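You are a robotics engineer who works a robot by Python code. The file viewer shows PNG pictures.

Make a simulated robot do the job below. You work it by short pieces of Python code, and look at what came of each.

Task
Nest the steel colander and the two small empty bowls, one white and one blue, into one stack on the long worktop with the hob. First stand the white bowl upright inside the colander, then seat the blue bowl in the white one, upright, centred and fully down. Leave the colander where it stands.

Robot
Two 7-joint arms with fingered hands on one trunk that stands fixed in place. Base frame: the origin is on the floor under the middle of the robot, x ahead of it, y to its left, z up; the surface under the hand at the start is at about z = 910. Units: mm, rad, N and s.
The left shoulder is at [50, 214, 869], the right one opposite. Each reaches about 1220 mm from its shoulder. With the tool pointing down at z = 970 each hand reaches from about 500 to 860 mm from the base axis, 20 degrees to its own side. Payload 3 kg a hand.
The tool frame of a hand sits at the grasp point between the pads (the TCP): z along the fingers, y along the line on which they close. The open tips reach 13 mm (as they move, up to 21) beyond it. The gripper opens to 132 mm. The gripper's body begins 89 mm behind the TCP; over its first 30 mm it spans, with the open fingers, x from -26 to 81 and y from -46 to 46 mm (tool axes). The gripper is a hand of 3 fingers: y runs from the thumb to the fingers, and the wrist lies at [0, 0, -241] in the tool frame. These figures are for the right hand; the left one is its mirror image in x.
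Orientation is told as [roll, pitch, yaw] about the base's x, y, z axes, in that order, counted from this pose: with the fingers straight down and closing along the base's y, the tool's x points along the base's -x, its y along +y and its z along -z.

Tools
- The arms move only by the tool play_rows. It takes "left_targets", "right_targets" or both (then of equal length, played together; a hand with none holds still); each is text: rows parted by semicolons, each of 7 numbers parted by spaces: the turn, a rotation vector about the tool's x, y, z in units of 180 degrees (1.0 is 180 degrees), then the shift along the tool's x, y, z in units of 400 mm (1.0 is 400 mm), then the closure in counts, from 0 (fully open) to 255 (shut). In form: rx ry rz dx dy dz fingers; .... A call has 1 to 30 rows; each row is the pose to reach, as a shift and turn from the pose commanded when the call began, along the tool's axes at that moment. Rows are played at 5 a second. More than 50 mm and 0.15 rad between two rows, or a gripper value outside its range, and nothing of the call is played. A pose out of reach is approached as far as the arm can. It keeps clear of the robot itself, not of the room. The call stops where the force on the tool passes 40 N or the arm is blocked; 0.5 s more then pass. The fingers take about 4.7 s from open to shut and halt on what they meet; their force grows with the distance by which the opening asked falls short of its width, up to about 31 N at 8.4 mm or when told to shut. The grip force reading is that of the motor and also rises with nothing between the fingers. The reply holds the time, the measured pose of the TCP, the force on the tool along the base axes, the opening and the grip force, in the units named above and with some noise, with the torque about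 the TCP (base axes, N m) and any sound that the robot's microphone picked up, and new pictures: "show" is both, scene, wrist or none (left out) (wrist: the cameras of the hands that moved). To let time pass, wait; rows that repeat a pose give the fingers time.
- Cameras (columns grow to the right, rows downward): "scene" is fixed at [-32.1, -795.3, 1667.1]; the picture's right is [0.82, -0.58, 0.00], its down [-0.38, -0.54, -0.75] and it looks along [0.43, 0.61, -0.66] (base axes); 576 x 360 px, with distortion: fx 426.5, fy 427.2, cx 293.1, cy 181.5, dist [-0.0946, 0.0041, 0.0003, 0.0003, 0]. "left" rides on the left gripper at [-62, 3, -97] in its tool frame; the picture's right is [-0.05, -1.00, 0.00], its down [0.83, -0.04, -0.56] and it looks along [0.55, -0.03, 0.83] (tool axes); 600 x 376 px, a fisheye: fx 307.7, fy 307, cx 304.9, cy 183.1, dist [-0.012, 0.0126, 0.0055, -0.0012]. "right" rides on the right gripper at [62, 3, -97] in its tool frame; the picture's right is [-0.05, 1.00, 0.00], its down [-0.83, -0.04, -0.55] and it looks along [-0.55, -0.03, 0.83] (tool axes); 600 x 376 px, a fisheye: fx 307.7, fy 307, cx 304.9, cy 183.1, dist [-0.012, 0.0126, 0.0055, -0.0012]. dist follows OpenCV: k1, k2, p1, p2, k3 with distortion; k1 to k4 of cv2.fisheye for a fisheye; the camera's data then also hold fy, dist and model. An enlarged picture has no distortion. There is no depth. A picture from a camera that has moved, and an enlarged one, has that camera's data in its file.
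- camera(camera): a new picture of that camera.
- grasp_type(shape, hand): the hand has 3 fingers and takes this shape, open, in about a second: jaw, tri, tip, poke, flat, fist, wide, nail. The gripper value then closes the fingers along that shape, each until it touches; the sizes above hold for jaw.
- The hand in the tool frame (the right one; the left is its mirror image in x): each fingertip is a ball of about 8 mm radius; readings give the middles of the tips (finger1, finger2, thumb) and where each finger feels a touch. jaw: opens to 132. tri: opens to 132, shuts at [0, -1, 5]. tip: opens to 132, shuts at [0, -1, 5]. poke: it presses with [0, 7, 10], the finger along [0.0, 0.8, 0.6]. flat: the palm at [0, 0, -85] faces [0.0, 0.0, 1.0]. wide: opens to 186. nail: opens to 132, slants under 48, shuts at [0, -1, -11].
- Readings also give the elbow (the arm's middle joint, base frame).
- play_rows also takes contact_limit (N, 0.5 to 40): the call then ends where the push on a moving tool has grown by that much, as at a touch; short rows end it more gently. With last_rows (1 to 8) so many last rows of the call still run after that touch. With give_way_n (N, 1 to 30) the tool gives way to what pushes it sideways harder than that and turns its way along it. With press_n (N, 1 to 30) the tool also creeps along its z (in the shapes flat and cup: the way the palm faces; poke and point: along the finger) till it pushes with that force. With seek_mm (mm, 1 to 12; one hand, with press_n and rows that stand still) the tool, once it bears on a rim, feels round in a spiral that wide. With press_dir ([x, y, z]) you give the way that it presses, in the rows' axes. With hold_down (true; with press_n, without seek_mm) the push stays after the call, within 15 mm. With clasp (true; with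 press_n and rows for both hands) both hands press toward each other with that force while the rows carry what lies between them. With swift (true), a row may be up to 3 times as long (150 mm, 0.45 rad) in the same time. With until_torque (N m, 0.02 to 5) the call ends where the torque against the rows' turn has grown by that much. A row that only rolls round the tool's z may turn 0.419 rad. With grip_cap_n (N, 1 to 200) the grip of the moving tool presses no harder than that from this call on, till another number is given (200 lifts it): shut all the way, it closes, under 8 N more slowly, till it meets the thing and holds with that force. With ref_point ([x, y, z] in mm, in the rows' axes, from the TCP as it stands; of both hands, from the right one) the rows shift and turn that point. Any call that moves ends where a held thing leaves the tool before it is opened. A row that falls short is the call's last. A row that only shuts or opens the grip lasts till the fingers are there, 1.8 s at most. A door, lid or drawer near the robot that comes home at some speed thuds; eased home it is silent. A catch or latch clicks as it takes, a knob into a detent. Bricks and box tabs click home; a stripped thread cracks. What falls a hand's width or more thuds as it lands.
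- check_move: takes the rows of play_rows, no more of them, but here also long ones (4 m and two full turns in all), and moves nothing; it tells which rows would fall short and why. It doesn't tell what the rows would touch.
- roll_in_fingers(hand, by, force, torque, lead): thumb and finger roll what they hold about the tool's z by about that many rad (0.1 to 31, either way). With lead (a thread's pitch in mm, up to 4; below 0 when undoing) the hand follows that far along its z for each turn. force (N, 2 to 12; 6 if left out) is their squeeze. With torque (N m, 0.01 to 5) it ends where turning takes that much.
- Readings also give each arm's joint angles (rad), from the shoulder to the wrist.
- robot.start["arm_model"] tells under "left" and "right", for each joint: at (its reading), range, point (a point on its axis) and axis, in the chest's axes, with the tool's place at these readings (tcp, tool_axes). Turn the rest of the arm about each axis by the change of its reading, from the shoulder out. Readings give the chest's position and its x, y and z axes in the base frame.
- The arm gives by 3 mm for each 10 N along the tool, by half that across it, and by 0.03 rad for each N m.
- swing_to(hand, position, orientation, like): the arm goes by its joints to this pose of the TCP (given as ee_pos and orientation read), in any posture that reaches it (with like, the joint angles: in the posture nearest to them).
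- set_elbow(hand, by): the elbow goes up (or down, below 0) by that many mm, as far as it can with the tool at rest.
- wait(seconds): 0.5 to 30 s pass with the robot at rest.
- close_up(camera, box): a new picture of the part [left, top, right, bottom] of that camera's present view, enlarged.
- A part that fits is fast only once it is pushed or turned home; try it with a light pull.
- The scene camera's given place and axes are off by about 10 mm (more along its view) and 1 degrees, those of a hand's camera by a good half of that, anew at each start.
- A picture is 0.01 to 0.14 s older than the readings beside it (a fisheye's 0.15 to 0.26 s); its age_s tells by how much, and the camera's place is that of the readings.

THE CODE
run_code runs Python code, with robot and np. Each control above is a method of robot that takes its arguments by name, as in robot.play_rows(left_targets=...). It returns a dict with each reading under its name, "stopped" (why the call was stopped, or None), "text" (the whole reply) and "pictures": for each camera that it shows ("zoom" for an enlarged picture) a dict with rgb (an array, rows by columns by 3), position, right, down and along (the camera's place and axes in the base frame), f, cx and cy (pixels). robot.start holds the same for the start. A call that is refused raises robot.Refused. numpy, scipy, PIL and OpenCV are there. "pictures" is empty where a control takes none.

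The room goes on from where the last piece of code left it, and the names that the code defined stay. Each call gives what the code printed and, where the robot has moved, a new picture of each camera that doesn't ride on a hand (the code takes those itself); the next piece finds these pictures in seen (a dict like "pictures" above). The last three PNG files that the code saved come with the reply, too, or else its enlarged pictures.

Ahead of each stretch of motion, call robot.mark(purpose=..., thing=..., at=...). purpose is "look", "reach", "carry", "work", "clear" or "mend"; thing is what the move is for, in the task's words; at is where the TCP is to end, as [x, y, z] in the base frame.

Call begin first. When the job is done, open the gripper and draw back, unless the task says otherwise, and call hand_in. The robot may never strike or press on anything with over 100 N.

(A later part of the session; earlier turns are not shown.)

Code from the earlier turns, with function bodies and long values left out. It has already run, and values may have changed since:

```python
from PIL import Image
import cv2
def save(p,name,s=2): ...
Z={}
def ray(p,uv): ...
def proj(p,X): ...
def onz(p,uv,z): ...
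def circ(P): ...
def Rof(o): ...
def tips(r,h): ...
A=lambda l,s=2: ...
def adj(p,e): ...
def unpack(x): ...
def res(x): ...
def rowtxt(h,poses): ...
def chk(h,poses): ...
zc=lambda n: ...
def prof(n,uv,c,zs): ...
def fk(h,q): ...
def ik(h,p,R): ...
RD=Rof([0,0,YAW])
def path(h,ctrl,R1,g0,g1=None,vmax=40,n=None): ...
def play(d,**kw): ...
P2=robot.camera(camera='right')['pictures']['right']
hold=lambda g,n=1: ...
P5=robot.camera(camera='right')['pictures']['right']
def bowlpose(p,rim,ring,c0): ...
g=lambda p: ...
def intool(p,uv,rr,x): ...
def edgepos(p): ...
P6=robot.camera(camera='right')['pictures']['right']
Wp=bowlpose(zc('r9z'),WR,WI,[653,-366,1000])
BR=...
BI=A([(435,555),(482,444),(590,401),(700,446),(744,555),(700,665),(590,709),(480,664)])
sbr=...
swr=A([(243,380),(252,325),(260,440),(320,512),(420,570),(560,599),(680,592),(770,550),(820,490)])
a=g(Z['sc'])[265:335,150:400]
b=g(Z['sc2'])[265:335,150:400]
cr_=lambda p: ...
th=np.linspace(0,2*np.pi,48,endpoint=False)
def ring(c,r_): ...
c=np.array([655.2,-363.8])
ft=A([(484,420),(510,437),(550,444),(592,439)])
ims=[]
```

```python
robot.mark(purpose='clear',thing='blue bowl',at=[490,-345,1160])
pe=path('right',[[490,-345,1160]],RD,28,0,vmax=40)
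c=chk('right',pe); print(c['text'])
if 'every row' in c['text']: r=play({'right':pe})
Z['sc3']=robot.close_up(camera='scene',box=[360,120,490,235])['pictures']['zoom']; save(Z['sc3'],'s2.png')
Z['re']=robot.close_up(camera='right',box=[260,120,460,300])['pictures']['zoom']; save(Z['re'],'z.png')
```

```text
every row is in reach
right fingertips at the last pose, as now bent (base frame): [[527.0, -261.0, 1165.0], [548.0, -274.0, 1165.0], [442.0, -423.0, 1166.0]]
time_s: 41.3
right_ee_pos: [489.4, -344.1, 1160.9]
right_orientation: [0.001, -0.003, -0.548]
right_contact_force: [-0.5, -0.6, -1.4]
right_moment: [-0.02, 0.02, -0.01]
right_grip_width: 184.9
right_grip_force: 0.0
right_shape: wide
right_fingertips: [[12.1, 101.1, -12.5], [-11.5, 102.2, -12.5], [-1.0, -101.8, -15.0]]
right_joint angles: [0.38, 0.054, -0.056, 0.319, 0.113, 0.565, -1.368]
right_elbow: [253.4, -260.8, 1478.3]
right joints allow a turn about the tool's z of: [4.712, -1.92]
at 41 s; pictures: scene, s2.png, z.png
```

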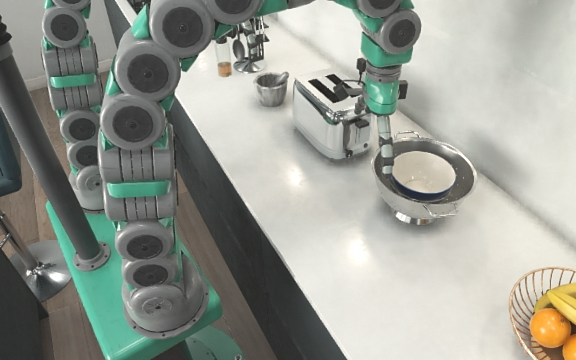

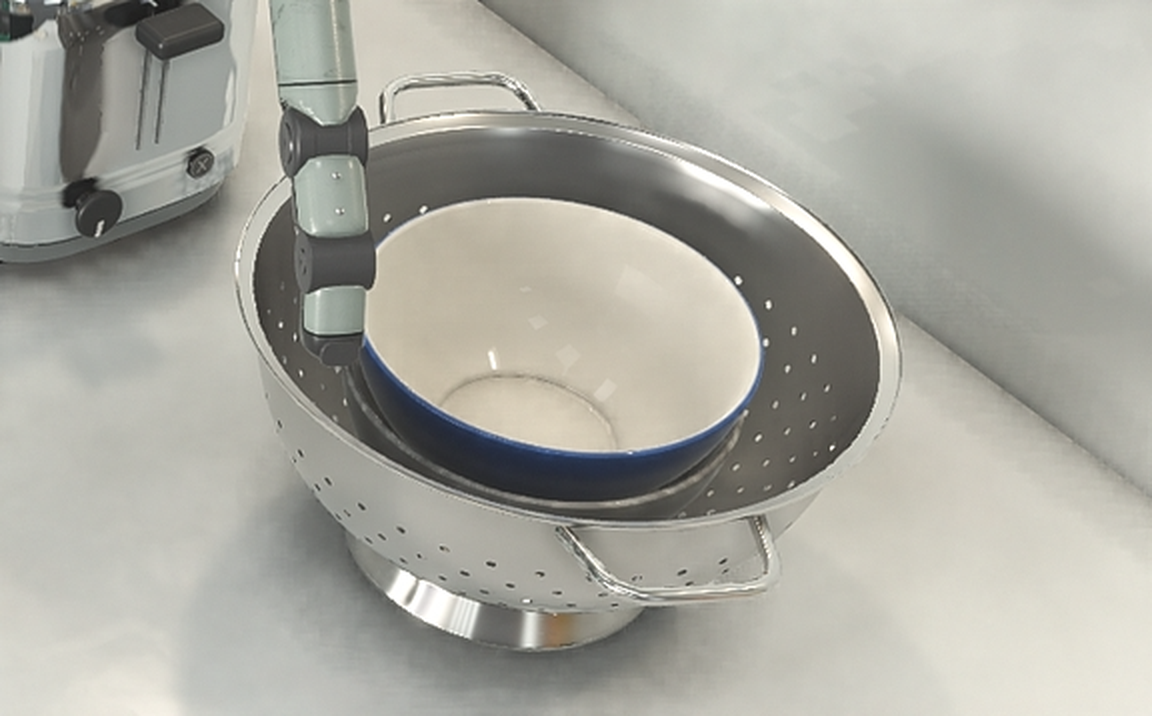

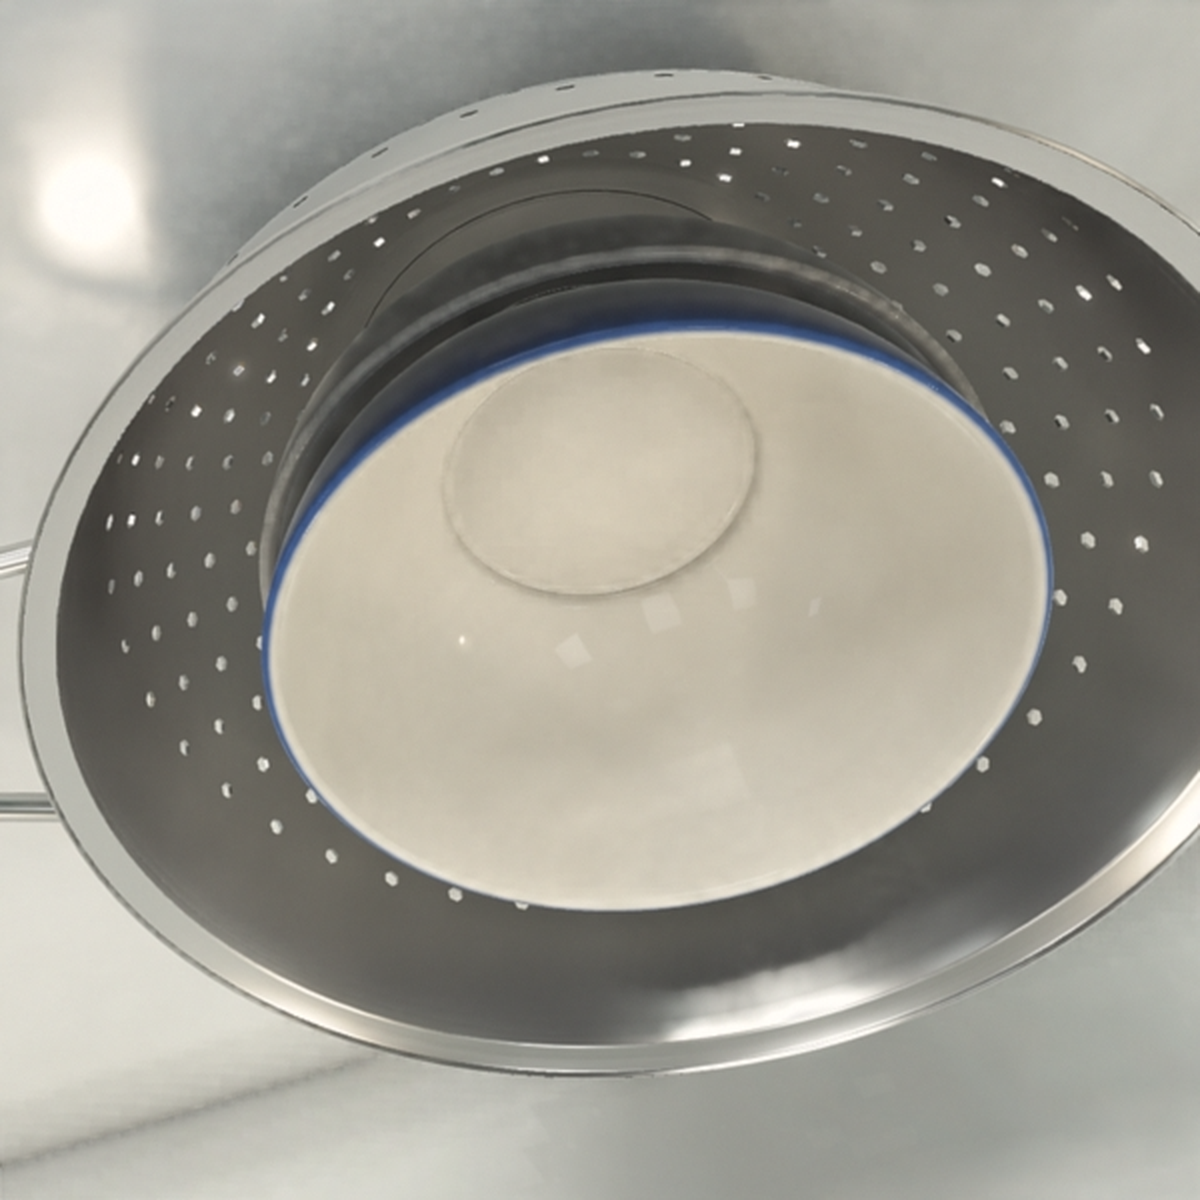

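Request:
hand_in()

```text
Handed in.
```

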